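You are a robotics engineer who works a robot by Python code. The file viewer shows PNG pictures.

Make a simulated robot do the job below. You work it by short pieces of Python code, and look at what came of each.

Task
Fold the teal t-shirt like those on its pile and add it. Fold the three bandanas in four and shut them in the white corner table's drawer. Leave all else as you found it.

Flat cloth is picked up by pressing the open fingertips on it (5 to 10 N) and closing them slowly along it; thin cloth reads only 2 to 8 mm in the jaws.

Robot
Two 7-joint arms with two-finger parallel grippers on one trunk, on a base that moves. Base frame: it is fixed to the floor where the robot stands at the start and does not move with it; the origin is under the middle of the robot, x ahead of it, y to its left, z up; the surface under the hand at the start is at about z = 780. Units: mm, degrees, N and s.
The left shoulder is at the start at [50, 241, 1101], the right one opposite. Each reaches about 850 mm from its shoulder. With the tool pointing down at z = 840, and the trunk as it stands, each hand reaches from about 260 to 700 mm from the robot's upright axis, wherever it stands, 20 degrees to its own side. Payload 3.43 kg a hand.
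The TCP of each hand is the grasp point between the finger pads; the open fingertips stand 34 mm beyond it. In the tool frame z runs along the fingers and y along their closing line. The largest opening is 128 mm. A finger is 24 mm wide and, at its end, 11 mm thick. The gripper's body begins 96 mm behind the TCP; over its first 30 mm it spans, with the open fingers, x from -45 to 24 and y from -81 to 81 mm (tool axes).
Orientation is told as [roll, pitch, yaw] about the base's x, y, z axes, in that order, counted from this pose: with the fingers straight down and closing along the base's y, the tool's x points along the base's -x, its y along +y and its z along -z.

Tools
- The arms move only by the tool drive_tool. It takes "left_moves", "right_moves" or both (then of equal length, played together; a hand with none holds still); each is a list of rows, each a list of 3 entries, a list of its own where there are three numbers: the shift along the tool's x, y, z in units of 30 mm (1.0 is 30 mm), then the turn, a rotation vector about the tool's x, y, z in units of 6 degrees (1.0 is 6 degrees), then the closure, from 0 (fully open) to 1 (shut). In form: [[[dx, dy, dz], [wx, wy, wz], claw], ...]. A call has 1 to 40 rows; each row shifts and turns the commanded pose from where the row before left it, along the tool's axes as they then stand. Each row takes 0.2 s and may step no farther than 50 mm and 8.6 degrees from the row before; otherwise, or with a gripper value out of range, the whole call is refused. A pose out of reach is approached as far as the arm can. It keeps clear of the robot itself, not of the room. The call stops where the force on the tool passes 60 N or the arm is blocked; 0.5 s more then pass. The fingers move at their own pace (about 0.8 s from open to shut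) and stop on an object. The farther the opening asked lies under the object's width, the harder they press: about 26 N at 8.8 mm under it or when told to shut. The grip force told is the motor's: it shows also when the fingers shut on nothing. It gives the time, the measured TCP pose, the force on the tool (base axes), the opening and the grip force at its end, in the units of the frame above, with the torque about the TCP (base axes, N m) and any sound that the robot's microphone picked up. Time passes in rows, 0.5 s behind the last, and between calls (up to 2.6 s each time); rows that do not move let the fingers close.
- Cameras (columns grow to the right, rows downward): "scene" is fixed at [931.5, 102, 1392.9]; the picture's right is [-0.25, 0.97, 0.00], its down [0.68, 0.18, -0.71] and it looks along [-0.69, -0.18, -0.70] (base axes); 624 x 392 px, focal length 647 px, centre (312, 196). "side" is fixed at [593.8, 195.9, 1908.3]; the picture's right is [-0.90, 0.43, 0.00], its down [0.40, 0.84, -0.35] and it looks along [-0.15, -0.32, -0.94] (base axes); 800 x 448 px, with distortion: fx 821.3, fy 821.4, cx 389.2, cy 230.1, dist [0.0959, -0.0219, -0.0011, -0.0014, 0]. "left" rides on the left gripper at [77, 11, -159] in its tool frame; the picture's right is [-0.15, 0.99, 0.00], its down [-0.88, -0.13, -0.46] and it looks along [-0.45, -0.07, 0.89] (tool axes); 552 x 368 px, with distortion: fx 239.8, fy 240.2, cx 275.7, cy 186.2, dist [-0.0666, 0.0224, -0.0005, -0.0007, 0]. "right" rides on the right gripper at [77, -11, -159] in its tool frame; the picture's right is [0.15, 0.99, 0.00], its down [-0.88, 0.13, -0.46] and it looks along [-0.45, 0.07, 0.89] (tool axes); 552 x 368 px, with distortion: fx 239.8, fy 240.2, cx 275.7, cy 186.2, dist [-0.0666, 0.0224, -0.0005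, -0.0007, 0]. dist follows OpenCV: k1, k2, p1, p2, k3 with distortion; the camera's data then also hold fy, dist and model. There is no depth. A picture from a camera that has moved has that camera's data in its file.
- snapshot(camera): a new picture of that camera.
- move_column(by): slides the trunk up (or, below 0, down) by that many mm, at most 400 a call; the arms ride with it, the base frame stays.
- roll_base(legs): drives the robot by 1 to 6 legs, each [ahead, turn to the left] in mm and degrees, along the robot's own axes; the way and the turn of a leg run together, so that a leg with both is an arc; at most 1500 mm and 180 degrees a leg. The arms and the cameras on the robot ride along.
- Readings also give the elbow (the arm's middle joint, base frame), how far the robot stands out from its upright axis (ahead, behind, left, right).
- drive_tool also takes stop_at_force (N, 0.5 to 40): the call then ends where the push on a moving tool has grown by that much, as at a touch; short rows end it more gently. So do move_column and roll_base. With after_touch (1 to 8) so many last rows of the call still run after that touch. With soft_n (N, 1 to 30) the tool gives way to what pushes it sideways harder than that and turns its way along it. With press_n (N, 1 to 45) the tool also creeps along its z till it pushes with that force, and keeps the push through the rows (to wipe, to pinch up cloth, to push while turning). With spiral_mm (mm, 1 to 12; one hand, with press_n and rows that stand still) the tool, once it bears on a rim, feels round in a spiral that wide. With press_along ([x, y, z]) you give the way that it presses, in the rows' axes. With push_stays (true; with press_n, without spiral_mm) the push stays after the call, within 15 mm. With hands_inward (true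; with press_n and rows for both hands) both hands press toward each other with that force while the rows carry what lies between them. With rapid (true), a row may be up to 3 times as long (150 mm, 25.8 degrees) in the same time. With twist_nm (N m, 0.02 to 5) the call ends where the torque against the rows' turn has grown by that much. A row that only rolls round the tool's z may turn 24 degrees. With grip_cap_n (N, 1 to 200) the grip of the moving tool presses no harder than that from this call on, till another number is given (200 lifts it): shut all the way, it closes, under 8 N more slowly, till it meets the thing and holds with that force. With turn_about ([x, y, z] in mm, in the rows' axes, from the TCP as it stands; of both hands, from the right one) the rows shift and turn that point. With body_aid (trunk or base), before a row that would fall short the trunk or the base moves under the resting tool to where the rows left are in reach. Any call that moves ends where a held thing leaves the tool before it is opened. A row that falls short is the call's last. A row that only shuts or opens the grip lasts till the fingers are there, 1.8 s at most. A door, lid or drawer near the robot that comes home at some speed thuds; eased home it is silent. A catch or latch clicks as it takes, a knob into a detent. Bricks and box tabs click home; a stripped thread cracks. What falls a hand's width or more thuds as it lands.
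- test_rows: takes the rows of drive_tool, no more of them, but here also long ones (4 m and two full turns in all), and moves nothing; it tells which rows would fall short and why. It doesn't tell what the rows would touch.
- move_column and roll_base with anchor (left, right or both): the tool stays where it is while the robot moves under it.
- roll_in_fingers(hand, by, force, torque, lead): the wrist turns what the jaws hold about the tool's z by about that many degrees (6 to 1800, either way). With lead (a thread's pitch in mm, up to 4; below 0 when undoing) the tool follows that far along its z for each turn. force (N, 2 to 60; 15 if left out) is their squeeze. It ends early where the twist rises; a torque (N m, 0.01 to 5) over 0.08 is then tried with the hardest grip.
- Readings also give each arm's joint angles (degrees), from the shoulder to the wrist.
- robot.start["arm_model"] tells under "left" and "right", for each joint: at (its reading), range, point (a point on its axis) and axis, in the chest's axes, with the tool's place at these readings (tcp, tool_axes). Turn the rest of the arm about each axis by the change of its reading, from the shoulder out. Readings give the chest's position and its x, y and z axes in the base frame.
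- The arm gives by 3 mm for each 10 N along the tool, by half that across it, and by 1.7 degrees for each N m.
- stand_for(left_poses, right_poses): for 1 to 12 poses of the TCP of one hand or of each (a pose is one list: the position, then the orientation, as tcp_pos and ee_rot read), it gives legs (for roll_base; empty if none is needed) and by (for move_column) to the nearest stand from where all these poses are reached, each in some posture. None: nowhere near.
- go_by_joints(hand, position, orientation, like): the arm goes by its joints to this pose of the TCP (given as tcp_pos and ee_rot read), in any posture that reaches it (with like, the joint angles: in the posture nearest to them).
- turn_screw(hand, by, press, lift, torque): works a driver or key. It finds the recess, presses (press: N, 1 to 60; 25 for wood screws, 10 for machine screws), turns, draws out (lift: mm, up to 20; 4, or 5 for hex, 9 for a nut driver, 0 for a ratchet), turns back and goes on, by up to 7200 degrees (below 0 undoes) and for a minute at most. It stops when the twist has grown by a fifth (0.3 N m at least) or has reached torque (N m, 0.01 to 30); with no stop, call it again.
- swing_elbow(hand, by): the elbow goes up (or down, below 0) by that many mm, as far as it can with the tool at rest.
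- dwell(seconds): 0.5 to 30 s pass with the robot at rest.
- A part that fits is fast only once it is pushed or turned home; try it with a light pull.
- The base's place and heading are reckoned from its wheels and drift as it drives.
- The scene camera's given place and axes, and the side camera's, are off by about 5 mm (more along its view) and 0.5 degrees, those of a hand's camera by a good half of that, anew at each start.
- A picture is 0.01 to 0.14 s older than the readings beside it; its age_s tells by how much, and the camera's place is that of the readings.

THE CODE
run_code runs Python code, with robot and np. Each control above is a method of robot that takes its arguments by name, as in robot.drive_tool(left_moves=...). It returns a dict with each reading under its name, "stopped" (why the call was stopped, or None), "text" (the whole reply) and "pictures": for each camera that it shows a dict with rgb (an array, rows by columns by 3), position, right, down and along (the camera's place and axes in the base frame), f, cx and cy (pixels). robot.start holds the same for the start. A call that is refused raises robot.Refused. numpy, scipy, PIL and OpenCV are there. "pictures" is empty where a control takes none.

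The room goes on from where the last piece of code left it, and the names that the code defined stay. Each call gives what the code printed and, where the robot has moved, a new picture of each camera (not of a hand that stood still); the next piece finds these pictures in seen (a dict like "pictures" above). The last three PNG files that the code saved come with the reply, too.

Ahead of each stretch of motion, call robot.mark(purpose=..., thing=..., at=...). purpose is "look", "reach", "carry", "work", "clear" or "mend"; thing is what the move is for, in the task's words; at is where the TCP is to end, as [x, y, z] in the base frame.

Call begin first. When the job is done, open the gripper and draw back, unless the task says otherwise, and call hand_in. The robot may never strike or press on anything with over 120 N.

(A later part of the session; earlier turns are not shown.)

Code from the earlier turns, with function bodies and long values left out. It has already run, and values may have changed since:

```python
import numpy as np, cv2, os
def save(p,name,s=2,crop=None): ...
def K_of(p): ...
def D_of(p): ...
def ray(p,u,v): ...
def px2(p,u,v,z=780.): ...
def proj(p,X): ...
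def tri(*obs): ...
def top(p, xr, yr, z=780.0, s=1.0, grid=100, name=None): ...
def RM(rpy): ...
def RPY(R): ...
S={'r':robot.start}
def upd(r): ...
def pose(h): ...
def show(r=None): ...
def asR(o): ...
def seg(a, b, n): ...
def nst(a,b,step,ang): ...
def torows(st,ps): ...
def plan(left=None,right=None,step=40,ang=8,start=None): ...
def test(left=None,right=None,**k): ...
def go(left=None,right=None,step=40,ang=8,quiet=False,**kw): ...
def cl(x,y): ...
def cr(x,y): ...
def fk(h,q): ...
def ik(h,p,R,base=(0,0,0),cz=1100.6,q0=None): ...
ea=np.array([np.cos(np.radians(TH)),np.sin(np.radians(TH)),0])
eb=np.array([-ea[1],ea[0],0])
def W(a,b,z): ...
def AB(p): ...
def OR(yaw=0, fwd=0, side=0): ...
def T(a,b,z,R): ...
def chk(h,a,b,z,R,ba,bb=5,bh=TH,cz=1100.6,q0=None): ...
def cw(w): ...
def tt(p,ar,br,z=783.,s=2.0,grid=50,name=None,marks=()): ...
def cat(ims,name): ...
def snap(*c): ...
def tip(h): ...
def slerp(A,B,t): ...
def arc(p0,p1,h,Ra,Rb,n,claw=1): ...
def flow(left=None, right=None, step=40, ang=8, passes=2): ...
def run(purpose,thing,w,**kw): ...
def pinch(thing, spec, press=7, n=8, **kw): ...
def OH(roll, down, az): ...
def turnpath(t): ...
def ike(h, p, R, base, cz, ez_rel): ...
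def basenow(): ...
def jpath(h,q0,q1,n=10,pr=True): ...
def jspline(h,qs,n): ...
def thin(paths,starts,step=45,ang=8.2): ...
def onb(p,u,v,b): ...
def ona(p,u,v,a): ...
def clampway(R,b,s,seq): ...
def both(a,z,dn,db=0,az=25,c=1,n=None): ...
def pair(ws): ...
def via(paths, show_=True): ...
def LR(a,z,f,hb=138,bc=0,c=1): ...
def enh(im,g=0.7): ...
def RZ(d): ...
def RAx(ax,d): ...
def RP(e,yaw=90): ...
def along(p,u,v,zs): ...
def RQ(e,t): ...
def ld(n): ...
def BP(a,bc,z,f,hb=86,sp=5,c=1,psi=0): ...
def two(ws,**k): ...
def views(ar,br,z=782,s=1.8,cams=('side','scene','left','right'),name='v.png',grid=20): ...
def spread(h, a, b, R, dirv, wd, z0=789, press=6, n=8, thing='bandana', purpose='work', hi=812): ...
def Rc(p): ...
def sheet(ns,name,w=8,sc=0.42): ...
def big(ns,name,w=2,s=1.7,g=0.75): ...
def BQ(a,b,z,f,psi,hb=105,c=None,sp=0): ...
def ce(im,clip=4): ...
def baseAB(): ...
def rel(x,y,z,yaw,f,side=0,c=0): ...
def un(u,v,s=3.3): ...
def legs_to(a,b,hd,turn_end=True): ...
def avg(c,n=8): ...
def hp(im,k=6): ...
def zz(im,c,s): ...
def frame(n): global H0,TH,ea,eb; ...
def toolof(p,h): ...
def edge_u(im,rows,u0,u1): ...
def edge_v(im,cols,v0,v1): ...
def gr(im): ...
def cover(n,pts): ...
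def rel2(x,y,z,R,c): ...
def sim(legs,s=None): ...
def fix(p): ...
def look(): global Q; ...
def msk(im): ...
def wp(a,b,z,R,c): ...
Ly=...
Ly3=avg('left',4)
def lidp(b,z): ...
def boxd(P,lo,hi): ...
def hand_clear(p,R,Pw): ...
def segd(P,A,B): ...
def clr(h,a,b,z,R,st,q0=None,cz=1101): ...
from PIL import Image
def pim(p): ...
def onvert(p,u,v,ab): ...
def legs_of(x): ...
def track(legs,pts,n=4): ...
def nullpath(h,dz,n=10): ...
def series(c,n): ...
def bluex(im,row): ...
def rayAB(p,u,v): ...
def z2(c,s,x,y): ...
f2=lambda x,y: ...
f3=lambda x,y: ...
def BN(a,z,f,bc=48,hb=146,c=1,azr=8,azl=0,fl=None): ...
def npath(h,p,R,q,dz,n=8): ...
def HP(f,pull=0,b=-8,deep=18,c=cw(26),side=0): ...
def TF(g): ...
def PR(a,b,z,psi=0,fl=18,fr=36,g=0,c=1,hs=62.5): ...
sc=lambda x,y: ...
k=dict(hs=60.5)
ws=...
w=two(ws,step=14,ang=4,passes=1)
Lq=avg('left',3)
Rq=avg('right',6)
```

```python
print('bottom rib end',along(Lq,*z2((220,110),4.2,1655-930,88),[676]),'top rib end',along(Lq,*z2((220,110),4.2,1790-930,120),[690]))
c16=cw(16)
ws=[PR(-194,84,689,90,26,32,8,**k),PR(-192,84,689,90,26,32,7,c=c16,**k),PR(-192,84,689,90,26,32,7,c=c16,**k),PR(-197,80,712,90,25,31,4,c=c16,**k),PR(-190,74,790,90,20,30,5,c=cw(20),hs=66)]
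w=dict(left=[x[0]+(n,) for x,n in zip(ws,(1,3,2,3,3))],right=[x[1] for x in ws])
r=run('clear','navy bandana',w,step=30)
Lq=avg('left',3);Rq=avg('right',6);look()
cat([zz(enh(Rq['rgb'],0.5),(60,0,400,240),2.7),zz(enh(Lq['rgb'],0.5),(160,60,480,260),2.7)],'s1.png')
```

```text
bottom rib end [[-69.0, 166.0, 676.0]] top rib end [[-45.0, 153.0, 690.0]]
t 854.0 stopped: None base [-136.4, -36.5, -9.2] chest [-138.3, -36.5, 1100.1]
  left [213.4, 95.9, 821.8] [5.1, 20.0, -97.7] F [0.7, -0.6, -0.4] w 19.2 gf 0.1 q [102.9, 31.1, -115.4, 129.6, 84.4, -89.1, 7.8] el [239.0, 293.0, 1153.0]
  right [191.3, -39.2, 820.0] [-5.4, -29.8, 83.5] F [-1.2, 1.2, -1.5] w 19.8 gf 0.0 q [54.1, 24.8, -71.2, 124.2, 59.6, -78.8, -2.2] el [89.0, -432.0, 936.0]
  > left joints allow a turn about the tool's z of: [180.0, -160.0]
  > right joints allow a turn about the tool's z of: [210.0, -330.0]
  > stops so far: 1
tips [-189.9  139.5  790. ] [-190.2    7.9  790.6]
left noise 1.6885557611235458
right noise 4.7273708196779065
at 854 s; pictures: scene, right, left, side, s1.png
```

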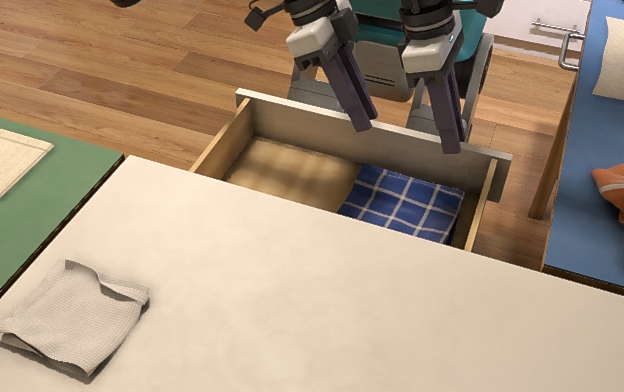

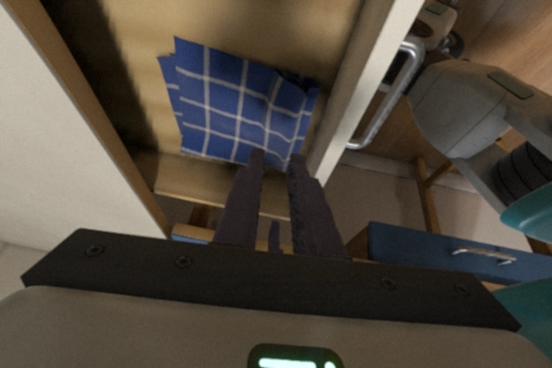

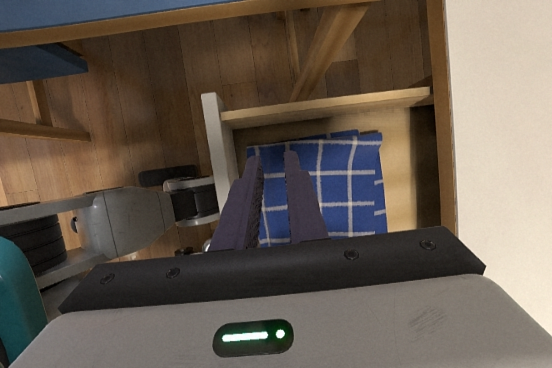

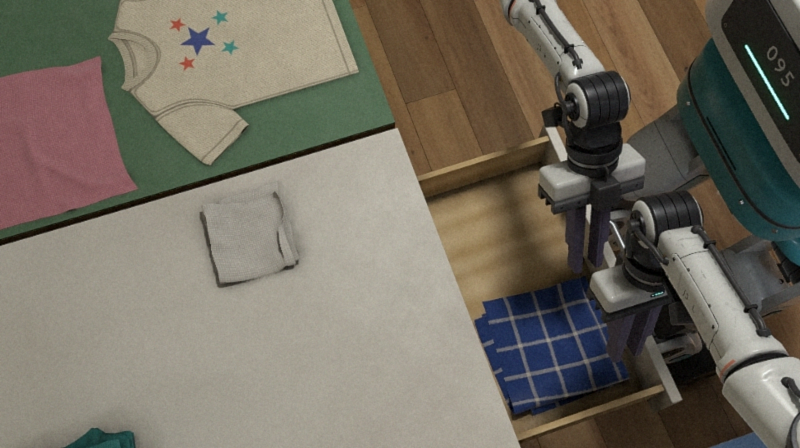

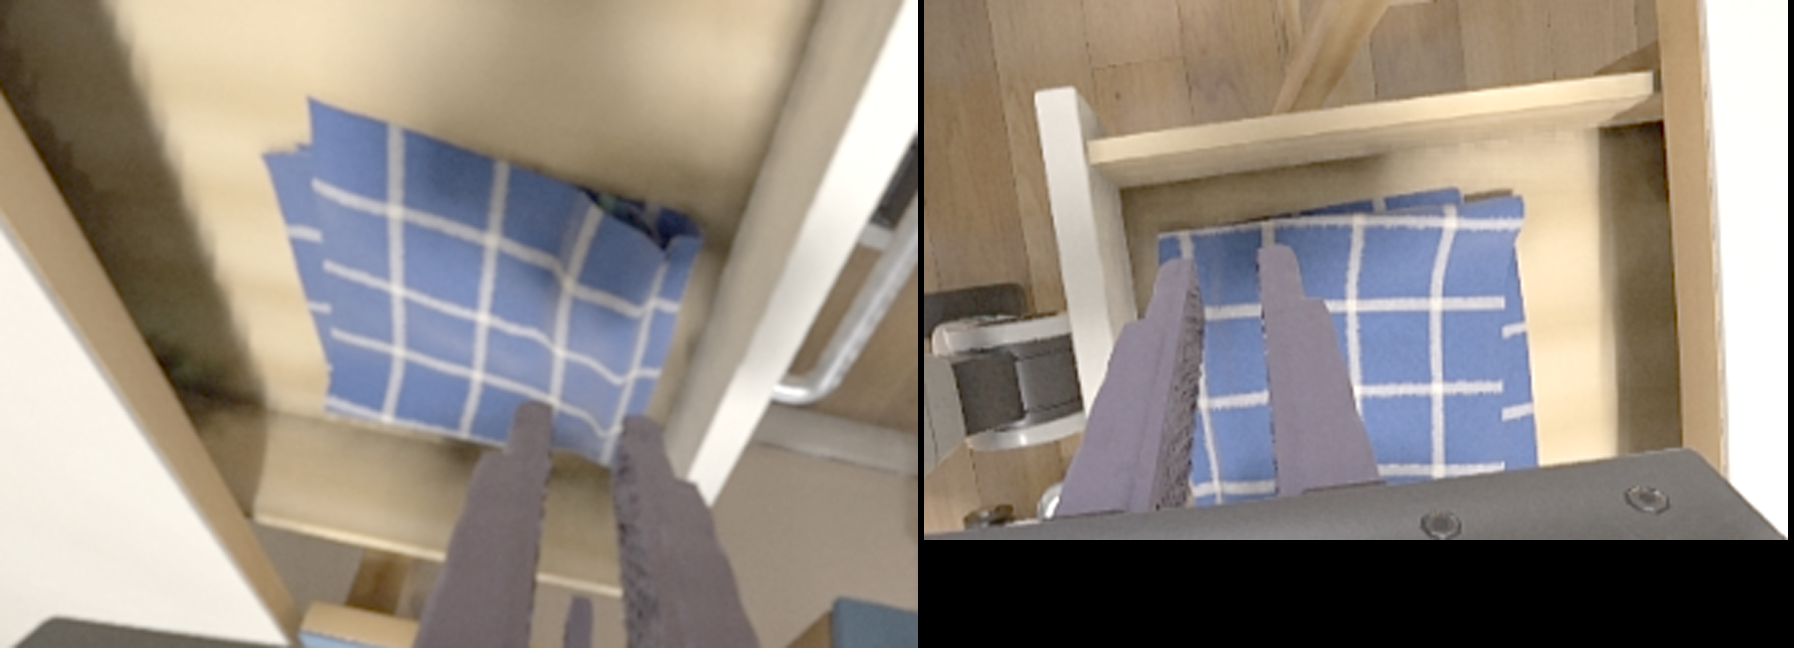

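```python
cat([zz(enh(Ly['rgb'],0.9),(215,85,375,215),5.5),zz(enh(Ly3['rgb'],0.9),(200,120,410,260),4.4)],'s2.png')
X,e=tri((Ly,560/1.6,168/1.6),(Ly3,(1507-883)/1.6,232/1.6));print(AB(X).round(),e)
X,e=tri((Ly,363/1.6,276/1.6),(Ly3,(1222-883)/1.6,353/1.6));print(AB(X).round(),e)
tt(Ly,(-40,320),(440,760),785,2.5,20,'s3.png');
```

```text
[ 28. 612. 779.] [np.float64(0.16771950565513133), np.float64(0.16771950565516014)]
[227. 497. 780.] [np.float64(0.21896365732627704), np.float64(0.21896365732632195)]
at 854 s; pictures: s2.png, s3.png
```

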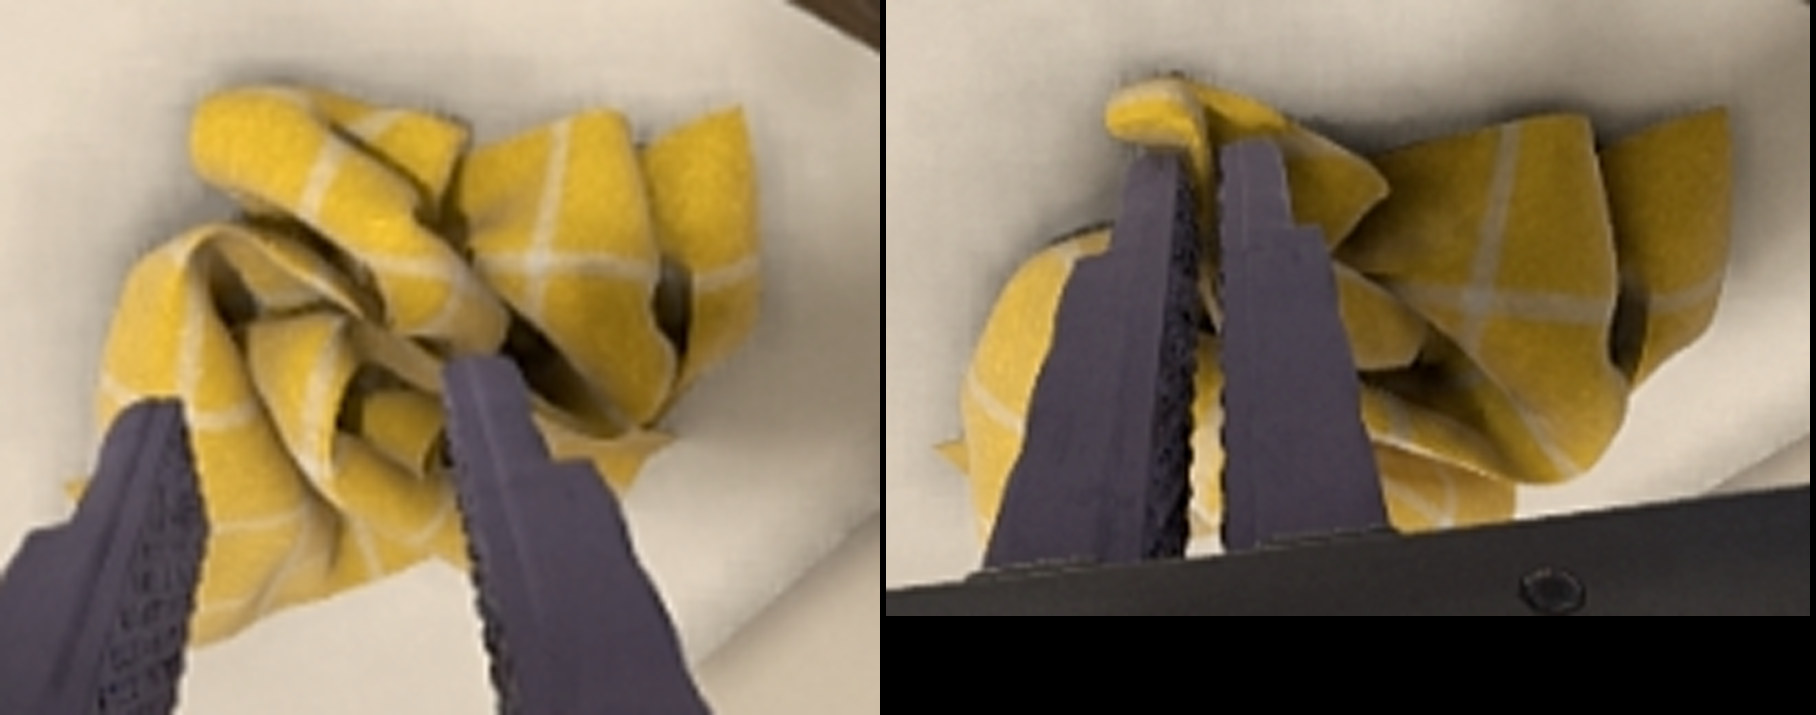

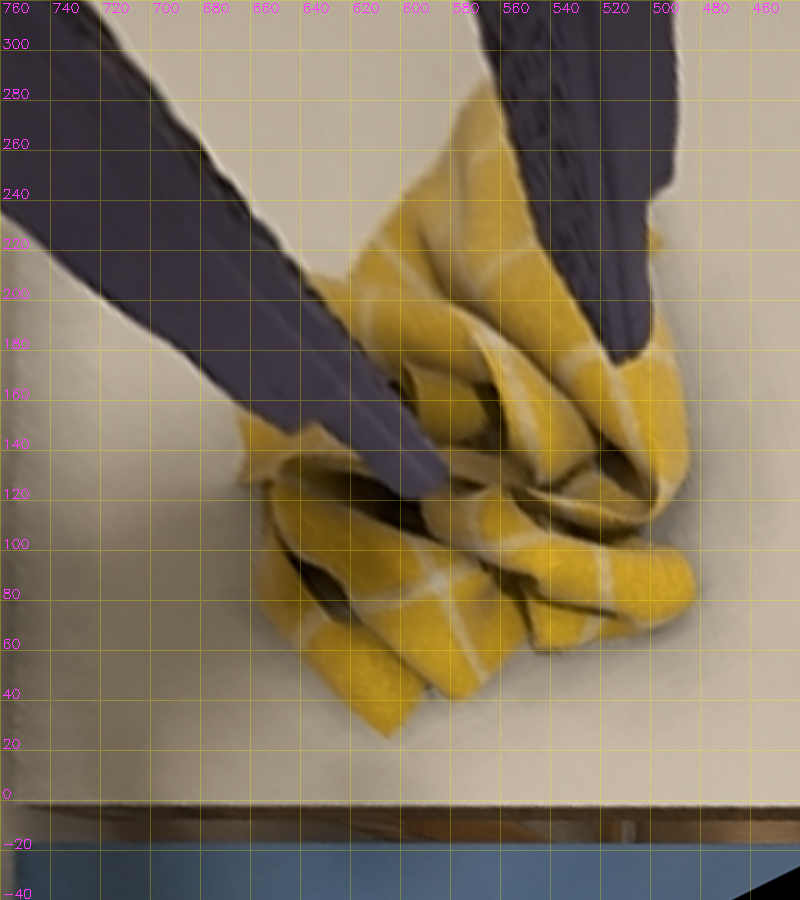

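```python
Ry=RZ(42)@OR(0,26)
pl,Rl_=pose('left');pr,Rr_=pose('right')
Rw=RZ(45)@OR(0,70)
wl=[wp(-170,200,880,OR(-70,12,14),cw(20)),wp(-110,380,935,OR(-22,18,16),cw(20)),wp(-10,550,915,RZ(30)@OR(0,24),cw(20)),wp(36,603,838,Ry,cw(20))]
wr=[wp(-165,-10,860,slerp(Rr_,Rw,0.2),cw(22)),wp(-120,-50,930,slerp(Rr_,Rw,0.55),cw(26)),wp(-85,-75,965,slerp(Rr_,Rw,0.88),cw(30)),wp(-75,-80,970,Rw,cw(30))]
w=flow(left=wl,right=wr,step=36,passes=2);print(len(w['left']))
r=run('reach','yellow bandana',w)
Lq=avg('left',4);Image.fromarray(zz(enh(Lq['rgb'],0.9),(160,60,400,250),5)).save('s1.png')
```

```text
20
NOT RUN right hand would fall short: row 18 (row 18: joint 4 at its end (1 is at the shoulder); short by 3.0 mm and 2.0 degrees; the last pose is in reach with the trunk moved by 50.0 mm; with body_aid the robot looks for a place from which the rows are in reach)
left noise 5.3896315332881715
at 854 s; pictures: scene, side, s1.png
```

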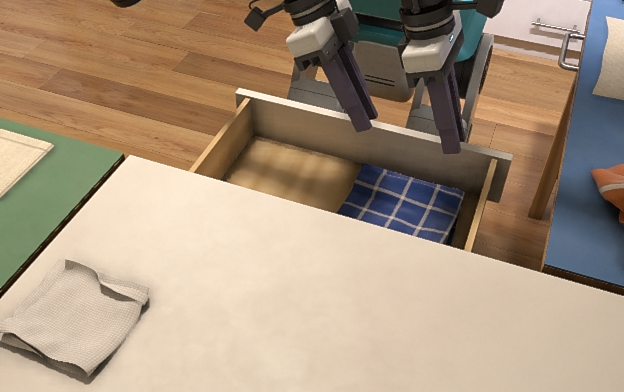

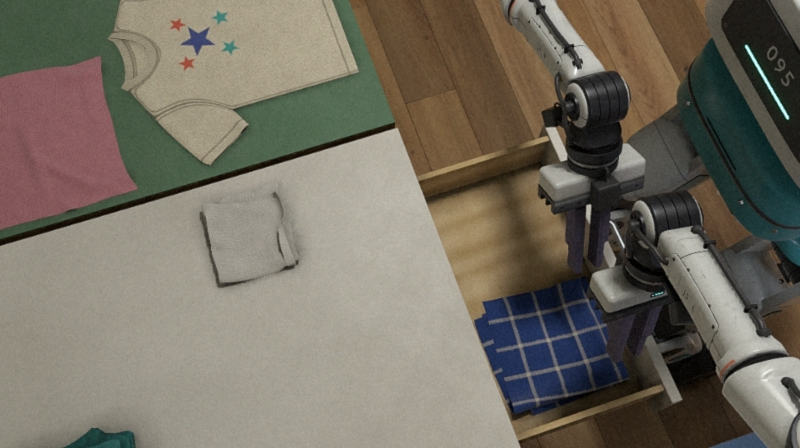

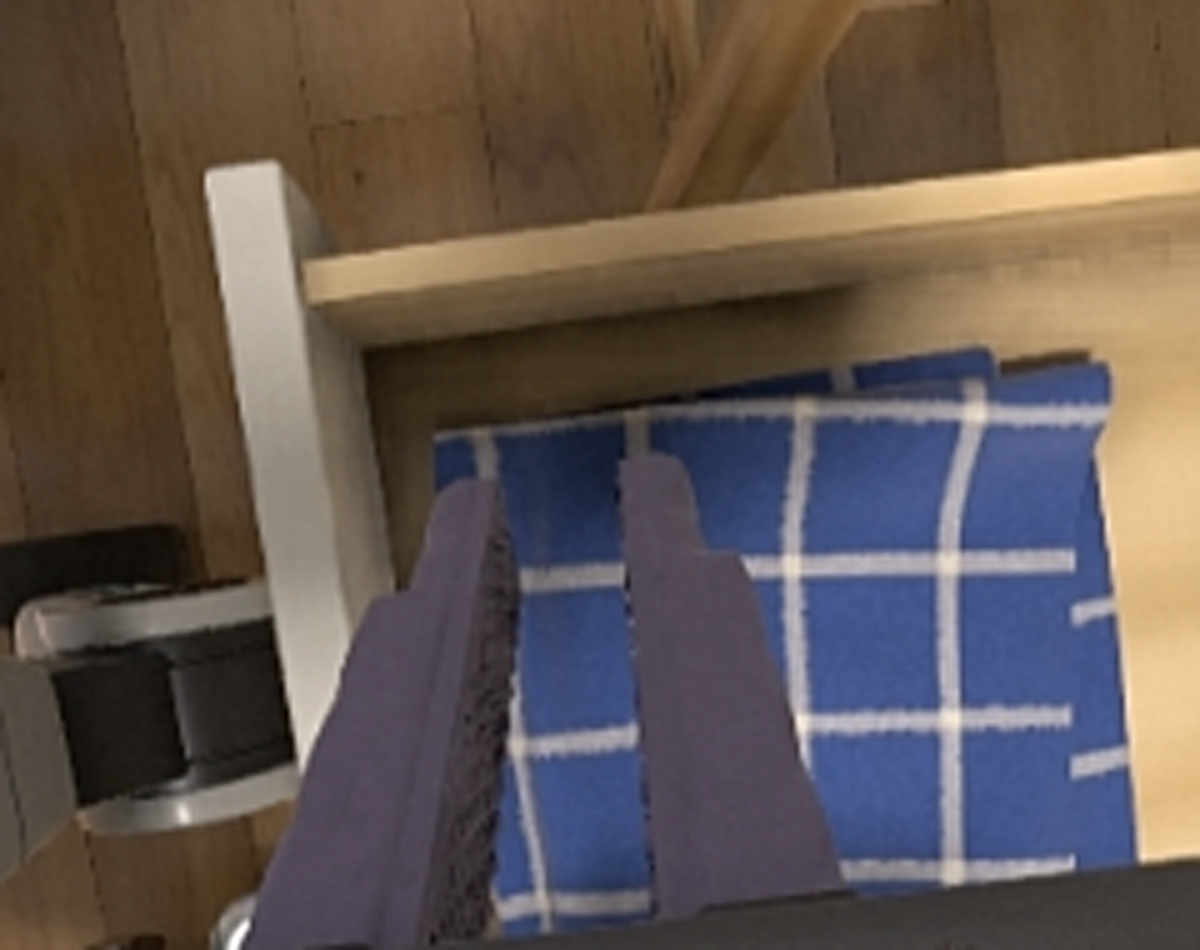

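```python
Rw=RZ(45)@OR(0,72)
wr=[wp(-165,5,850,slerp(Rr_,Rw,0.15),cw(22)),wp(-125,-5,910,slerp(Rr_,Rw,0.5),cw(26)),wp(-92,-10,945,slerp(Rr_,Rw,0.86),cw(30)),wp(-85,-10,950,Rw,cw(30))]
w=flow(left=wl,right=wr,step=36,passes=2);print(len(w['left']))
r=run('reach','yellow bandana',w)
Lq=avg('left',4);Image.fromarray(zz(enh(Lq['rgb'],0.9),(160,60,400,250),5)).save('s2.png')
```

```text
20
t 858.5 stopped: None base [-136.4, -36.5, -9.2] chest [-138.5, -36.5, 1099.5]
  left [502.6, 520.5, 867.9] [-0.2, -25.9, 32.9] F [0.9, -0.8, 1.1] w 19.2 gf 0.0 q [104.4, 69.3, -116.0, 63.5, 83.9, -60.2, 39.8] el [118.0, 454.0, 1123.0]
  right [270.8, -76.5, 960.4] [0.4, -72.1, 35.2] F [-2.8, 0.5, 1.4] w 28.8 gf 0.3 q [32.7, 30.4, -53.1, 141.7, 13.9, -64.0, 35.9] el [6.0, -449.0, 874.0]
  > left joints allow a turn about the tool's z of: [210.0, -130.0]
  > right joints allow a turn about the tool's z of: [100.0, -320.0]
  > stops so far: 1
tips [ 35.3 603.5 837.3] [-85.2 -10.2 950. ]
left noise 5.248805151099089
at 858 s; pictures: scene, right, left, side, s2.png
```

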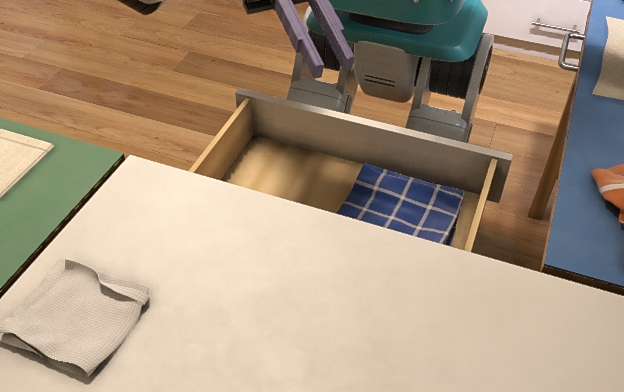

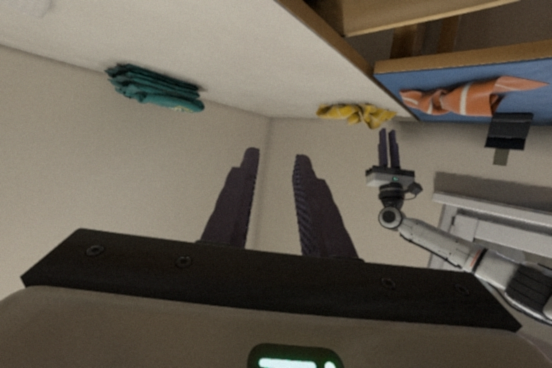

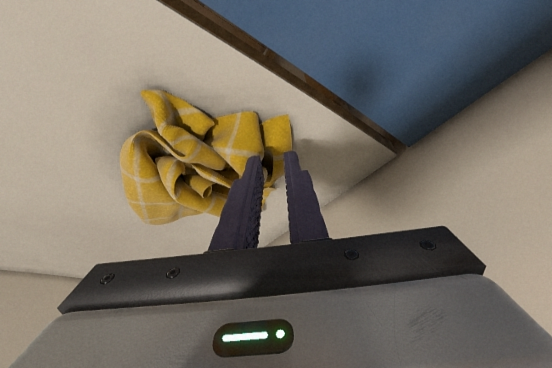

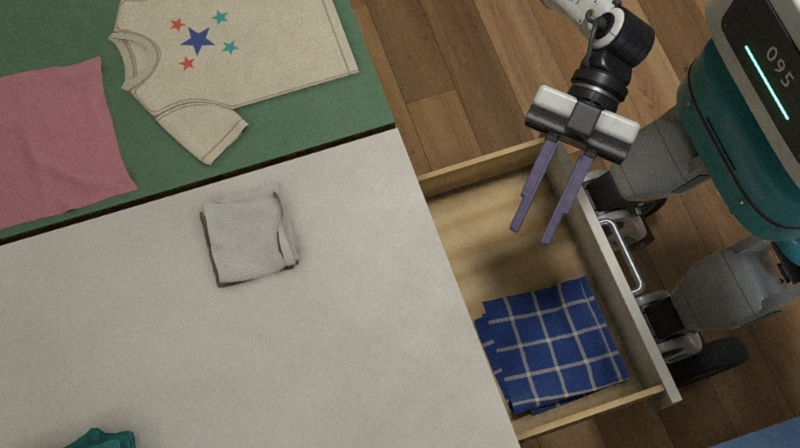

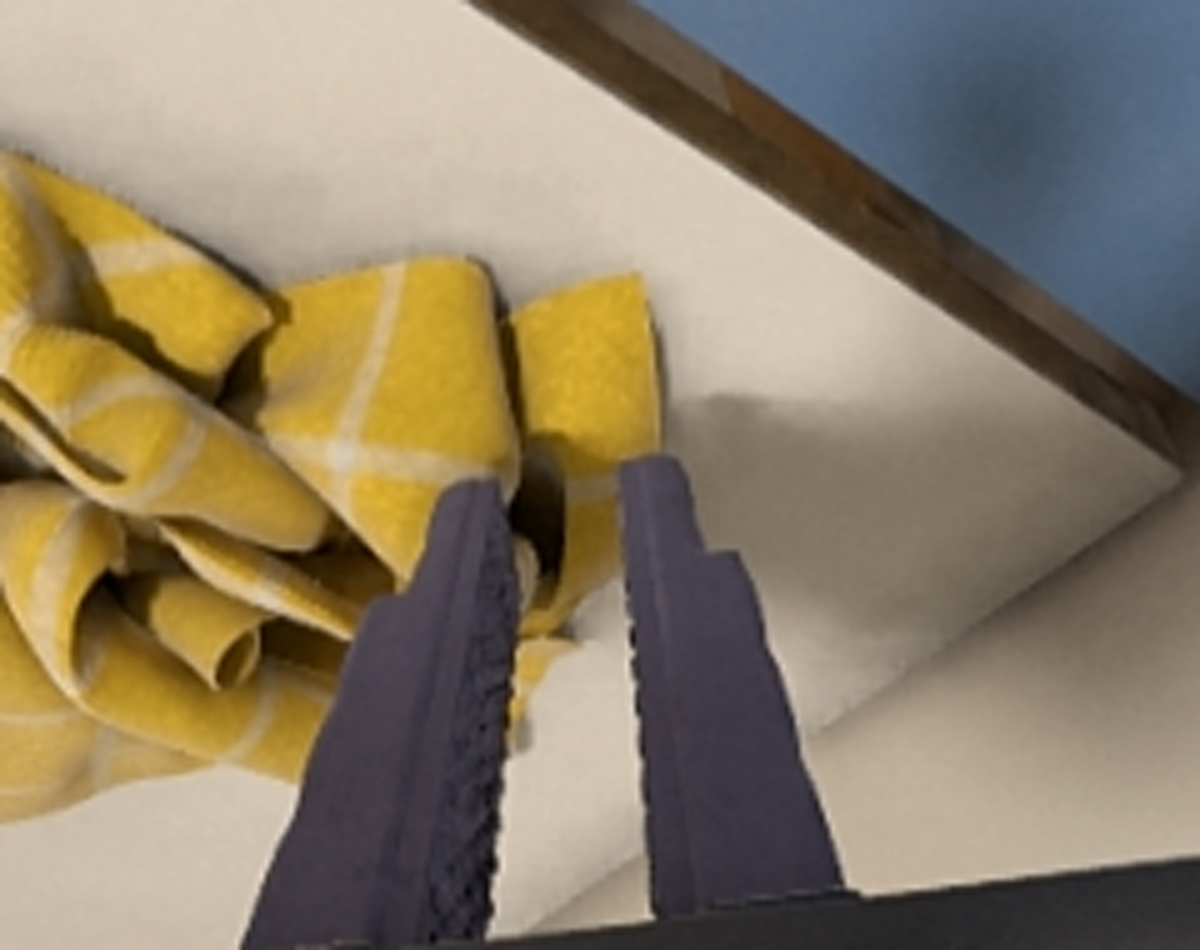

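```python
Ly4=Lq;fy=lambda x,y:z2((160,60),5,x,y)
for k_,uv in {'corner':(640,272),'edge at pleat':(510,318),'side 1':(660,400),'side stripe':(640,485),'pleat top':(485,265),'pleat side':(515,420)}.items(): print(k_,along(Ly4,*fy(*uv),[782,790,800]))
g3=lambda x,y:z2((200,120),4.4,x-886,y);g1=lambda x,y:z2((215,85),5.5,x,y)
for k_,(a_,b_) in {'corner':((640,272),(742,105)),'pleat stripe end':((397,263),(565,120)),'pleat cross':((340,455),(537,263))}.items():
    X,e=tri((Ly4,*fy(*a_)),(Ly,*g1(*b_)));print(k_,AB(X).round(),np.round(e,1))
Rq=avg('right',8);Image.fromarray(zz(enh(Rq['rgb'],0.8),(310,90,410,150),11)).save('s3.png')
Image.fromarray(zz(hp(enh(Ly4['rgb'],0.9),2),(235,100,310,175),13)).save('s4.png')
```

```text
corner [[18.0, 611.0, 782.0], [14.0, 607.0, 790.0], [8.0, 602.0, 800.0]]
edge at pleat [[41.0, 595.0, 782.0], [36.0, 592.0, 790.0], [29.0, 587.0, 800.0]]
side 1 [[42.0, 635.0, 782.0], [37.0, 629.0, 790.0], [31.0, 623.0, 800.0]]
side stripe [[66.0, 647.0, 782.0], [60.0, 641.0, 790.0], [52.0, 634.0, 800.0]]
pleat top [[33.0, 584.0, 782.0], [28.0, 581.0, 790.0], [22.0, 577.0, 800.0]]
pleat side [[64.0, 611.0, 782.0], [58.0, 607.0, 790.0], [50.0, 601.0, 800.0]]
corner [ 37. 629. 748.] [0.8 0.8]
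pleat stripe end [ 56. 577. 762.] [1.8 1.8]
pleat cross [ 81. 578. 796.] [0.7 0.7]
right noise 6.262114705725214
at 858 s; pictures: s3.png, s4.png
```

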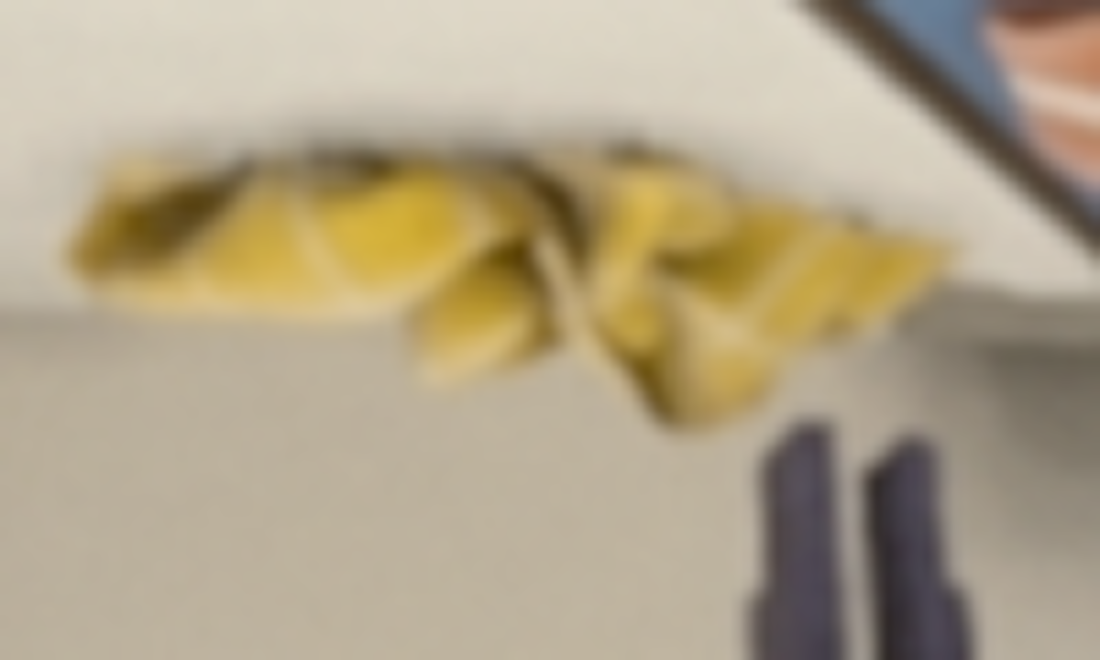

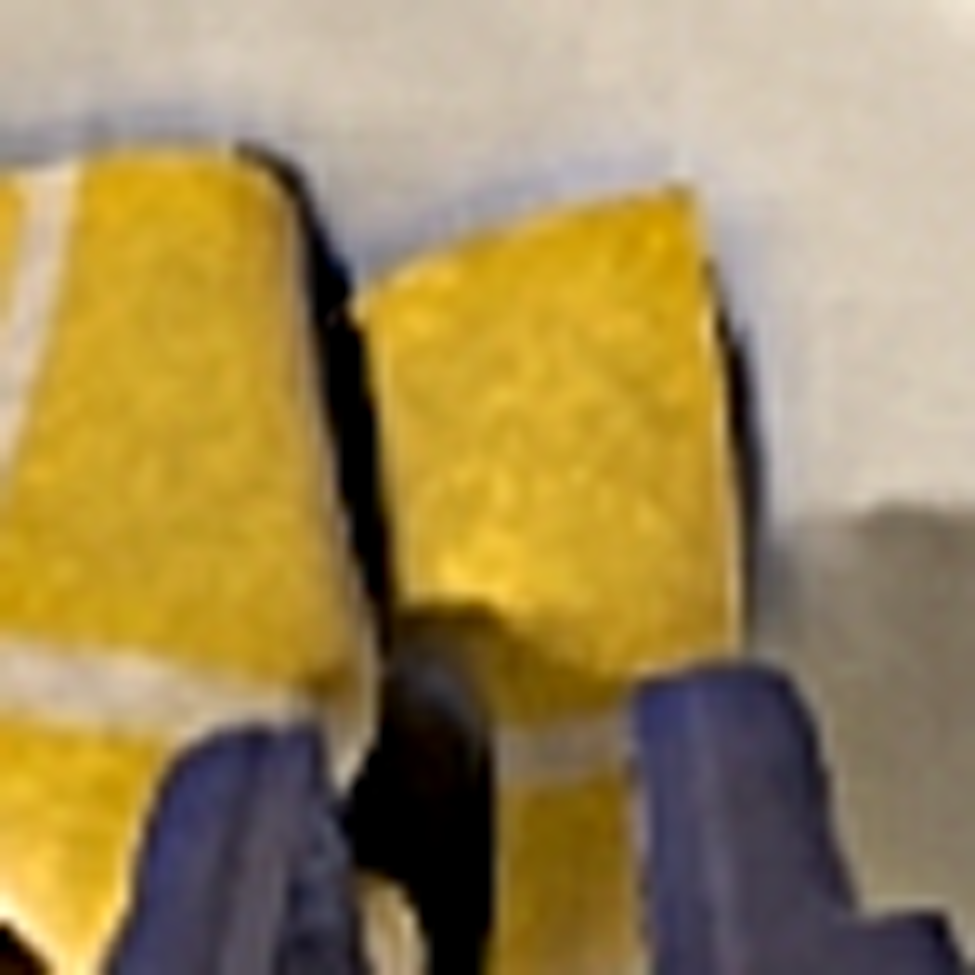

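```python
Ry=RZ(44)@OR(0,26)
w=flow(left=[wp(39,616,810,Ry,cw(23.5)),wp(41,618.5,795,Ry,cw(23.5))],step=16,passes=0)
r=run('reach','yellow bandana',w)
Lq=avg('left',4);Image.fromarray(zz(enh(Lq['rgb'],0.9),(200,90,340,200),8)).save('s1.png')
```

```text
t 859.5 stopped: None base [-136.4, -36.5, -9.2] chest [-138.4, -36.5, 1099.5]
  left [511.3, 534.0, 826.0] [0.3, -26.1, 34.5] F [-0.8, -0.3, -0.8] w 23.4 gf 0.1 q [96.8, 65.7, -115.6, 56.4, 86.3, -54.4, 39.5] el [136.0, 442.0, 1108.0]
  right [270.6, -76.7, 960.4] [0.3, -72.1, 35.3] F [-2.5, 0.3, 1.6] w 28.8 gf 0.1 q [32.7, 30.4, -53.1, 141.7, 14.0, -64.1, 35.9] el [6.0, -449.0, 874.0]
  > left joints allow a turn about the tool's z of: [210.0, -130.0]
  > stops so far: 1
tips [ 41.3 618.8 795.5] [-85.3 -10.4 950. ]
left noise 5.454701719199923
at 859 s; pictures: scene, left, side, s1.png
```

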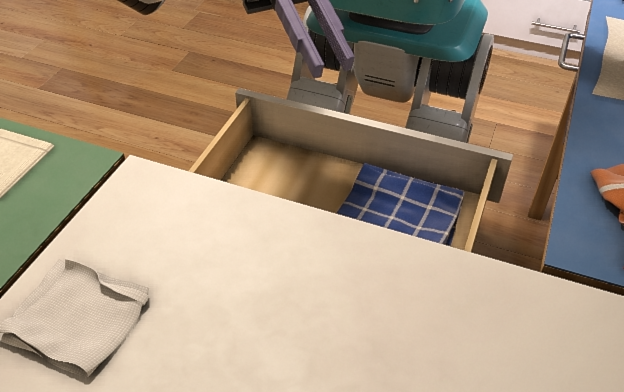

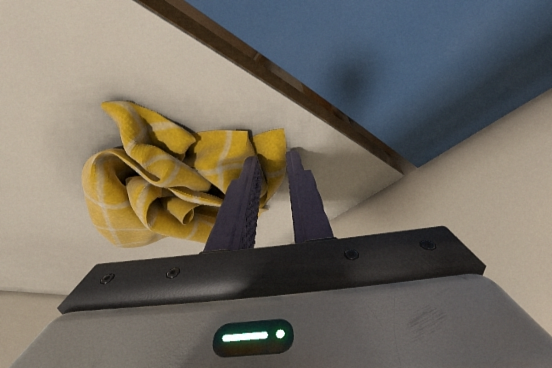

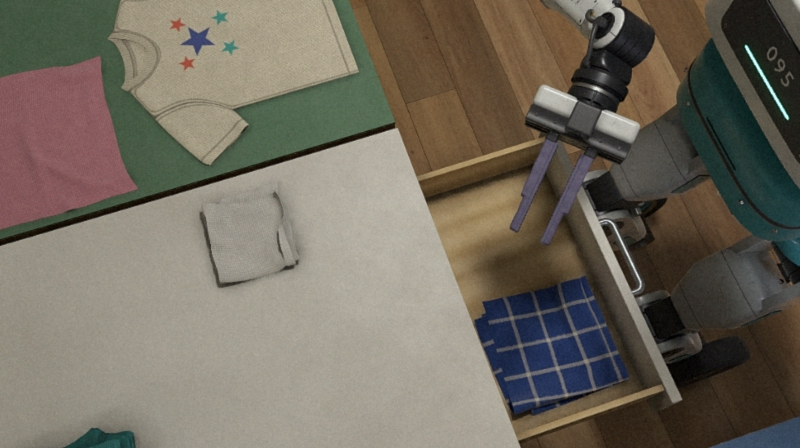

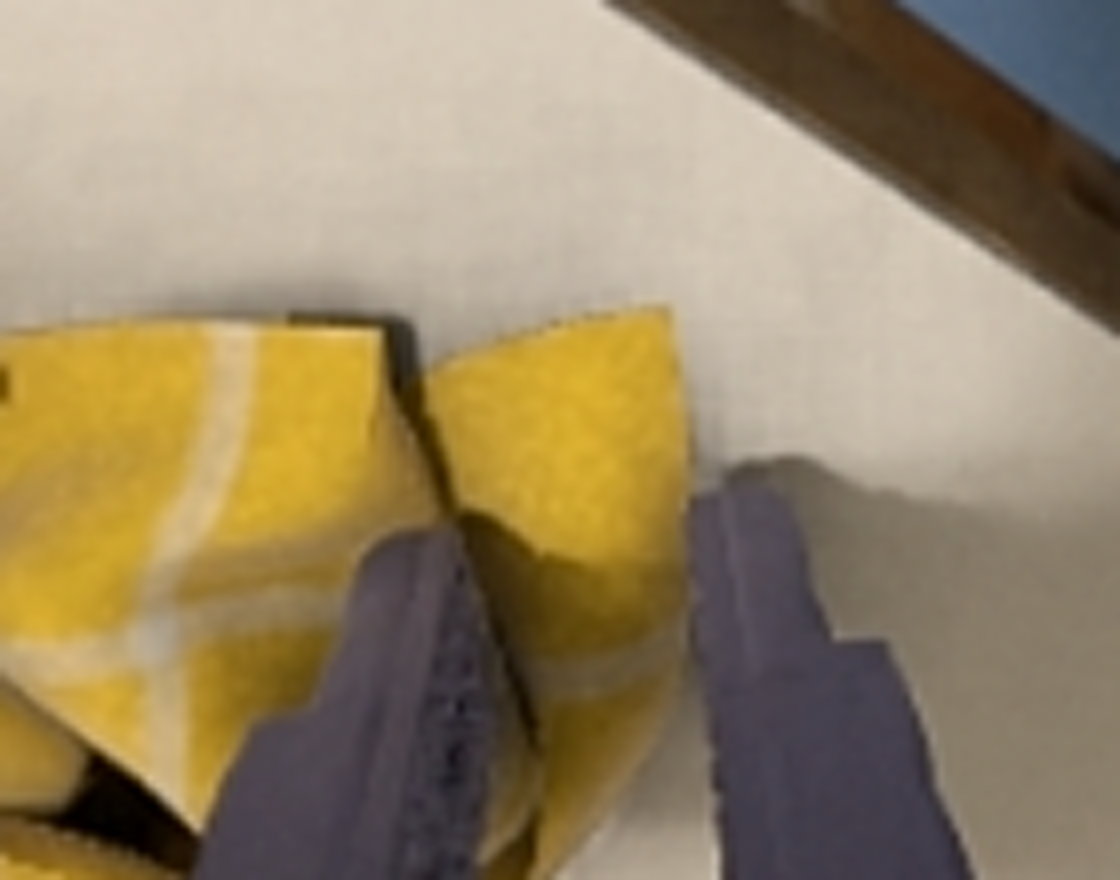

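```python
rt=np.array([0.707,-0.707]);c_=np.array([40,617.5]);c24=cw(23.5)
w=dict(left=[wp(*(c_-7*rt),800,Ry,c24),wp(*(c_-9*rt),789.5,Ry,c24)+(2,),wp(*(c_-1*rt),788.5,Ry,c24)+(2,)])
r=run('reach','yellow bandana',w,step=10)
Lq=avg('left',3);im1=zz(enh(Lq['rgb'],0.9),(200,90,340,200),6)
p,R=pose('left');ya=R[:,1]*np.sign(R[:,1]@(rt[0]*ea+rt[1]*eb))
robot.mark(purpose='work',thing='yellow bandana',at=[float(v) for v in p+ya*10])
r=go(left=[(None,None,None,4),(p+ya*10,None,1,8),(None,None,1,3)],press_n=7);print(tip('left'))
Lq=avg('left',3);cat([im1,zz(enh(Lq['rgb'],0.9),(200,90,340,200),6)],'s2.png')
```

```text
t 860.8 stopped: None base [-136.4, -36.5, -9.2] chest [-138.3, -36.6, 1100.7]
  left [508.7, 533.6, 818.5] [-0.2, -26.0, 34.7] F [-0.9, -0.8, 0.8] w 23.4 gf 0.1 q [96.9, 65.9, -117.6, 56.8, 87.7, -52.6, 39.8] el [135.0, 443.0, 1109.0]
  right [270.7, -76.7, 960.0] [0.4, -72.0, 35.3] F [-1.8, 0.1, 1.8] w 28.8 gf 0.0 q [32.5, 30.5, -53.1, 141.6, 13.8, -63.9, 35.9] el [5.0, -450.0, 875.0]
  > left joints allow a turn about the tool's z of: [210.0, -130.0]
  > stops so far: 1
tips [ 38.9 617.7 787.9] [-85.3 -10.4 949.5]
left noise 1.4617037400715684
t 864.0 stopped: None base [-136.4, -36.5, -9.2] chest [-139.0, -37.0, 1100.7]
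  left [518.0, 527.8, 816.6] [-0.2, -26.3, 34.9] F [-0.3, 1.8, 8.3] w 2.2 gf 25.8 q [95.5, 63.7, -116.9, 54.4, 88.1, -52.3, 40.0] el [144.0, 436.0, 1106.0]
  right [270.1, -77.1, 960.5] [0.3, -72.1, 35.3] F [-1.9, 0.4, 1.6] w 28.8 gf 0.0 q [32.5, 30.5, -53.1, 141.6, 13.8, -63.9, 35.9] el [5.0, -450.0, 875.0]
  > left joints allow a turn about the tool's z of: [210.0, -130.0]
  > stops so far: 1
[ 49.1 613.7 786.1]
left noise 1.2230756494085149
at 864 s; pictures: scene, left, side, s2.png
```

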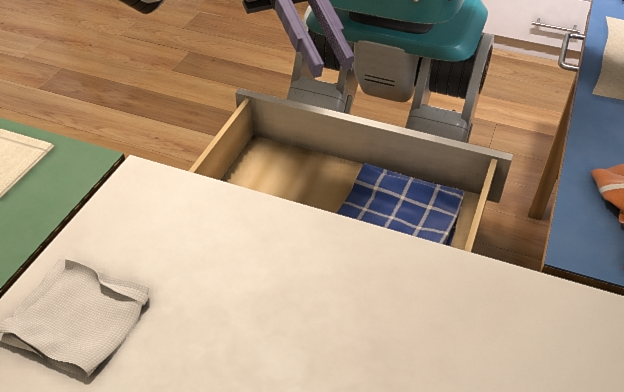

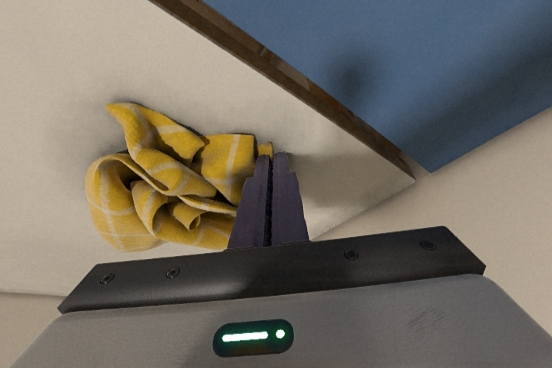

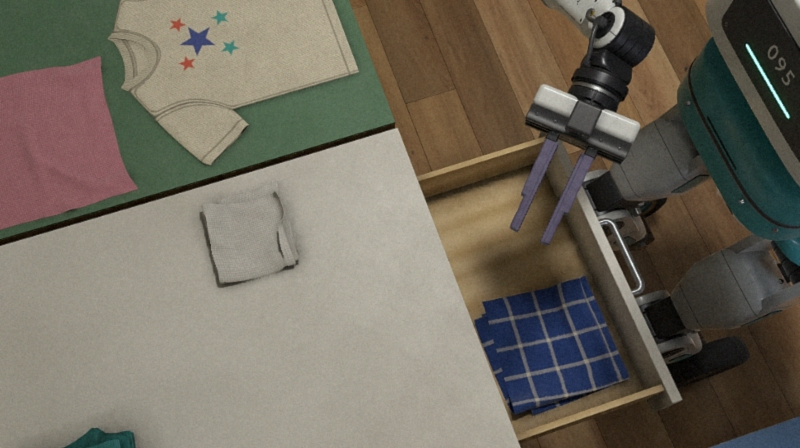

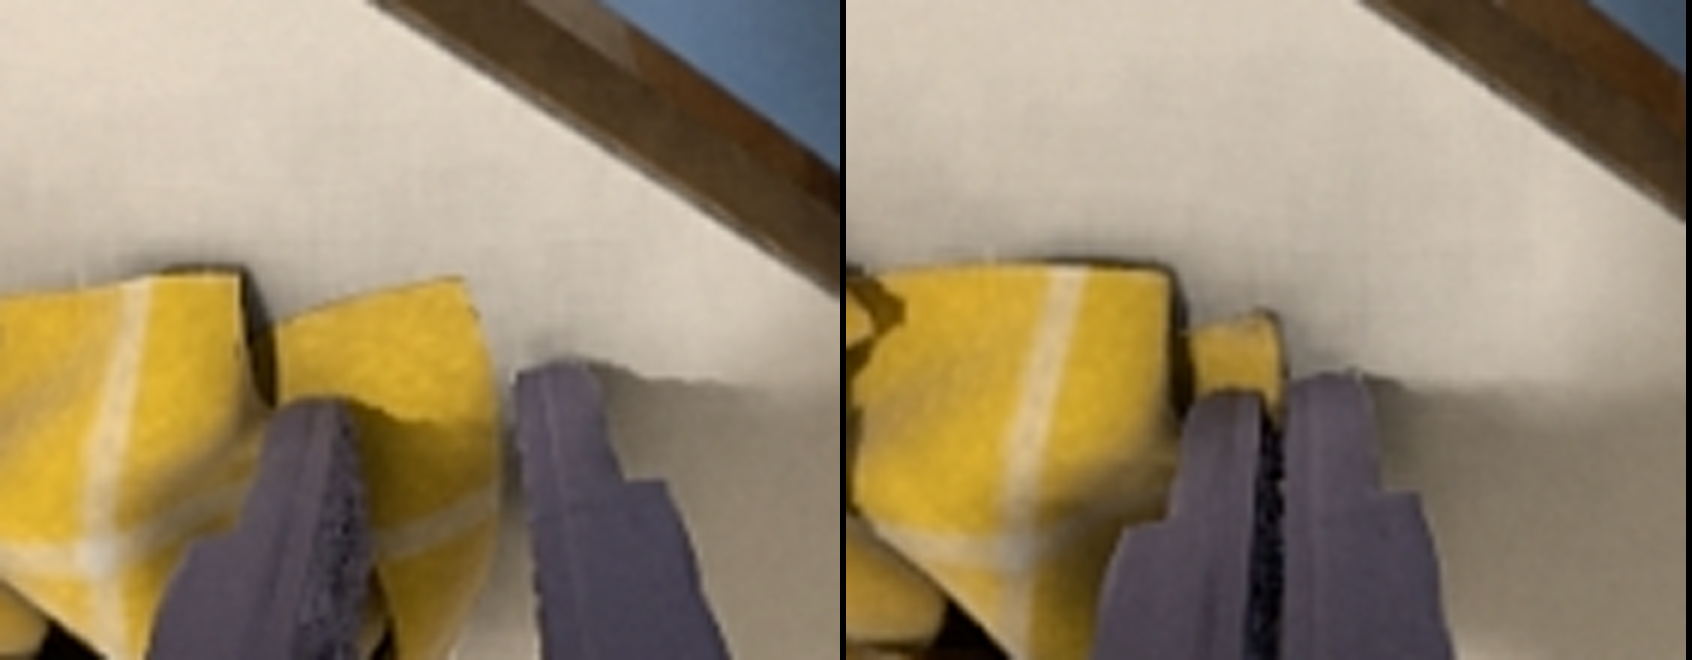

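```python
PP=[(45,600,880,42,32),(50,520,1060,32,48),(50,380,1210,18,64),(30,220,1255,8,70),(5,115,1240,5,70)]
wy=flow(left=[wp(*P_[:3],RZ(P_[3])@OR(0,P_[4]),1) for P_ in PP],step=26)
bs,cz=basenow();q=np.array(S['r']['left_joint angles'])
for i,x in enumerate(wy['left']):
    q,e,pts=ik('left',x[0],x[1],bs,cz,q)
    if i%4==3 or i==len(wy['left'])-1: print(i,round(e),q.round(),pts[3].round())
print(robot.test_rows(**plan(wy['left'],None,48,8.4))['text'])
```

```text
3 0 [ 109.   72. -116.   71.   75.  -61.   46.] [161. 530.  30.]
7 0 [ 119.   77. -112.   86.   67.  -69.   49.] [131. 539.  37.]
11 0 [ 127.   78. -108.   95.   63.  -75.   49.] [122. 540.  46.]
15 0 [ 132.   76. -103.  104.   63.  -78.   51.] [122. 538.  59.]
19 0 [ 136.   72. -100.  110.   63.  -79.   53.] [133. 530.  81.]
23 0 [138.  65. -97. 115.  65. -81.  60.] [152. 513. 110.]
27 0 [139.  55. -95. 119.  66. -83.  69.] [177. 485. 144.]
31 0 [139.  44. -93. 122.  67. -88.  81.] [206. 441. 179.]
every row is in reach
at 864 s; pictures: scene, side
```

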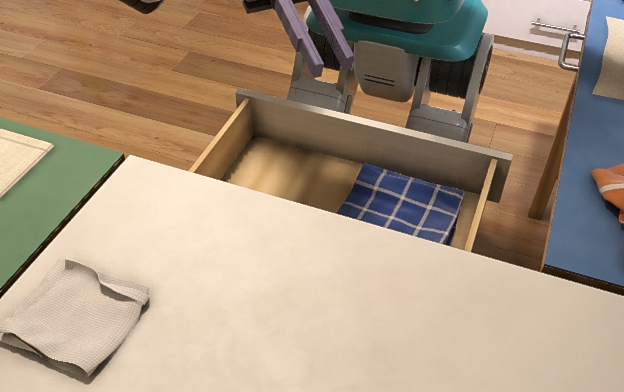

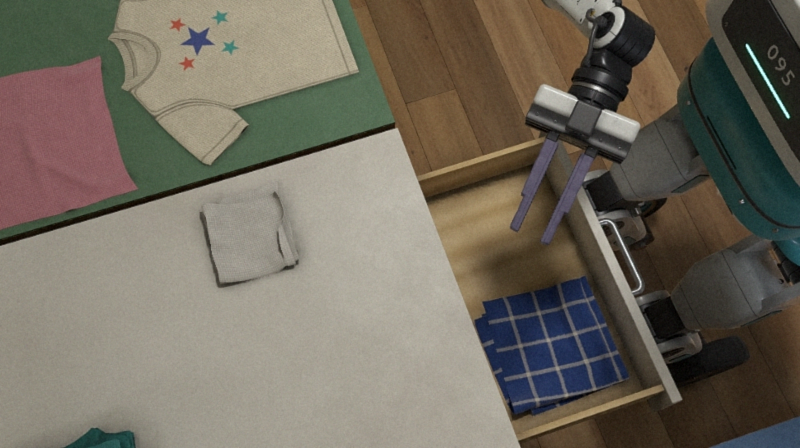

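```python
def ease(w,h_list,n=3):
    # split the last step into shrinking ones
    out={}
    for h,ws in w.items():
        a_,b_=ws[-3],ws[-1];fr=[0.36,0.62,0.82,0.94,1.0]
        out[h]=ws[:-2]+[(a_[0]+(b_[0]-a_[0])*t,slerp(a_[1],b_[1],t),b_[2]) for t in fr]
    return out
r=run('carry','yellow bandana',ease(wy,None))
upd(robot.dwell(seconds=1.0))
Rh=avg('right',6);Sd=fix(avg('side',4));Sc=fix(avg('scene',2));Lh=avg('left',3)
cat([zz(enh(Rh['rgb'],0.7),(180,0,460,260),3.4),zz(enh(Sd['rgb'],0.7),(400,250,600,448),4.4)],'s3.png')
```

```text
t 871.3 stopped: None base [-136.4, -36.5, -9.2] chest [-138.3, -36.6, 1101.3]
  left [375.4, 54.4, 1249.9] [-1.1, -69.7, -3.2] F [-1.7, 0.5, -0.4] w 1.9 gf 25.9 q [138.7, 44.0, -92.9, 121.8, 67.1, -87.8, 81.6] el [137.0, 367.0, 1278.0]
  right [270.7, -76.7, 960.3] [0.3, -72.1, 35.3] F [-1.7, -0.7, 2.2] w 28.8 gf 0.1 q [32.4, 30.5, -53.2, 141.6, 13.7, -63.8, 35.9] el [5.0, -450.0, 876.0]
  > left joints allow a turn about the tool's z of: [260.0, -110.0]
  > stops so far: 1
tips [   5.8  115.8 1238.1] [-85.2 -10.4 949.9]
right noise 1.9033403197114342
side noise 1.9333638410375533
scene noise 0.3498345652363509
left noise 4.707305531510048
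at 873 s; pictures: scene, left, side, s3.png
```

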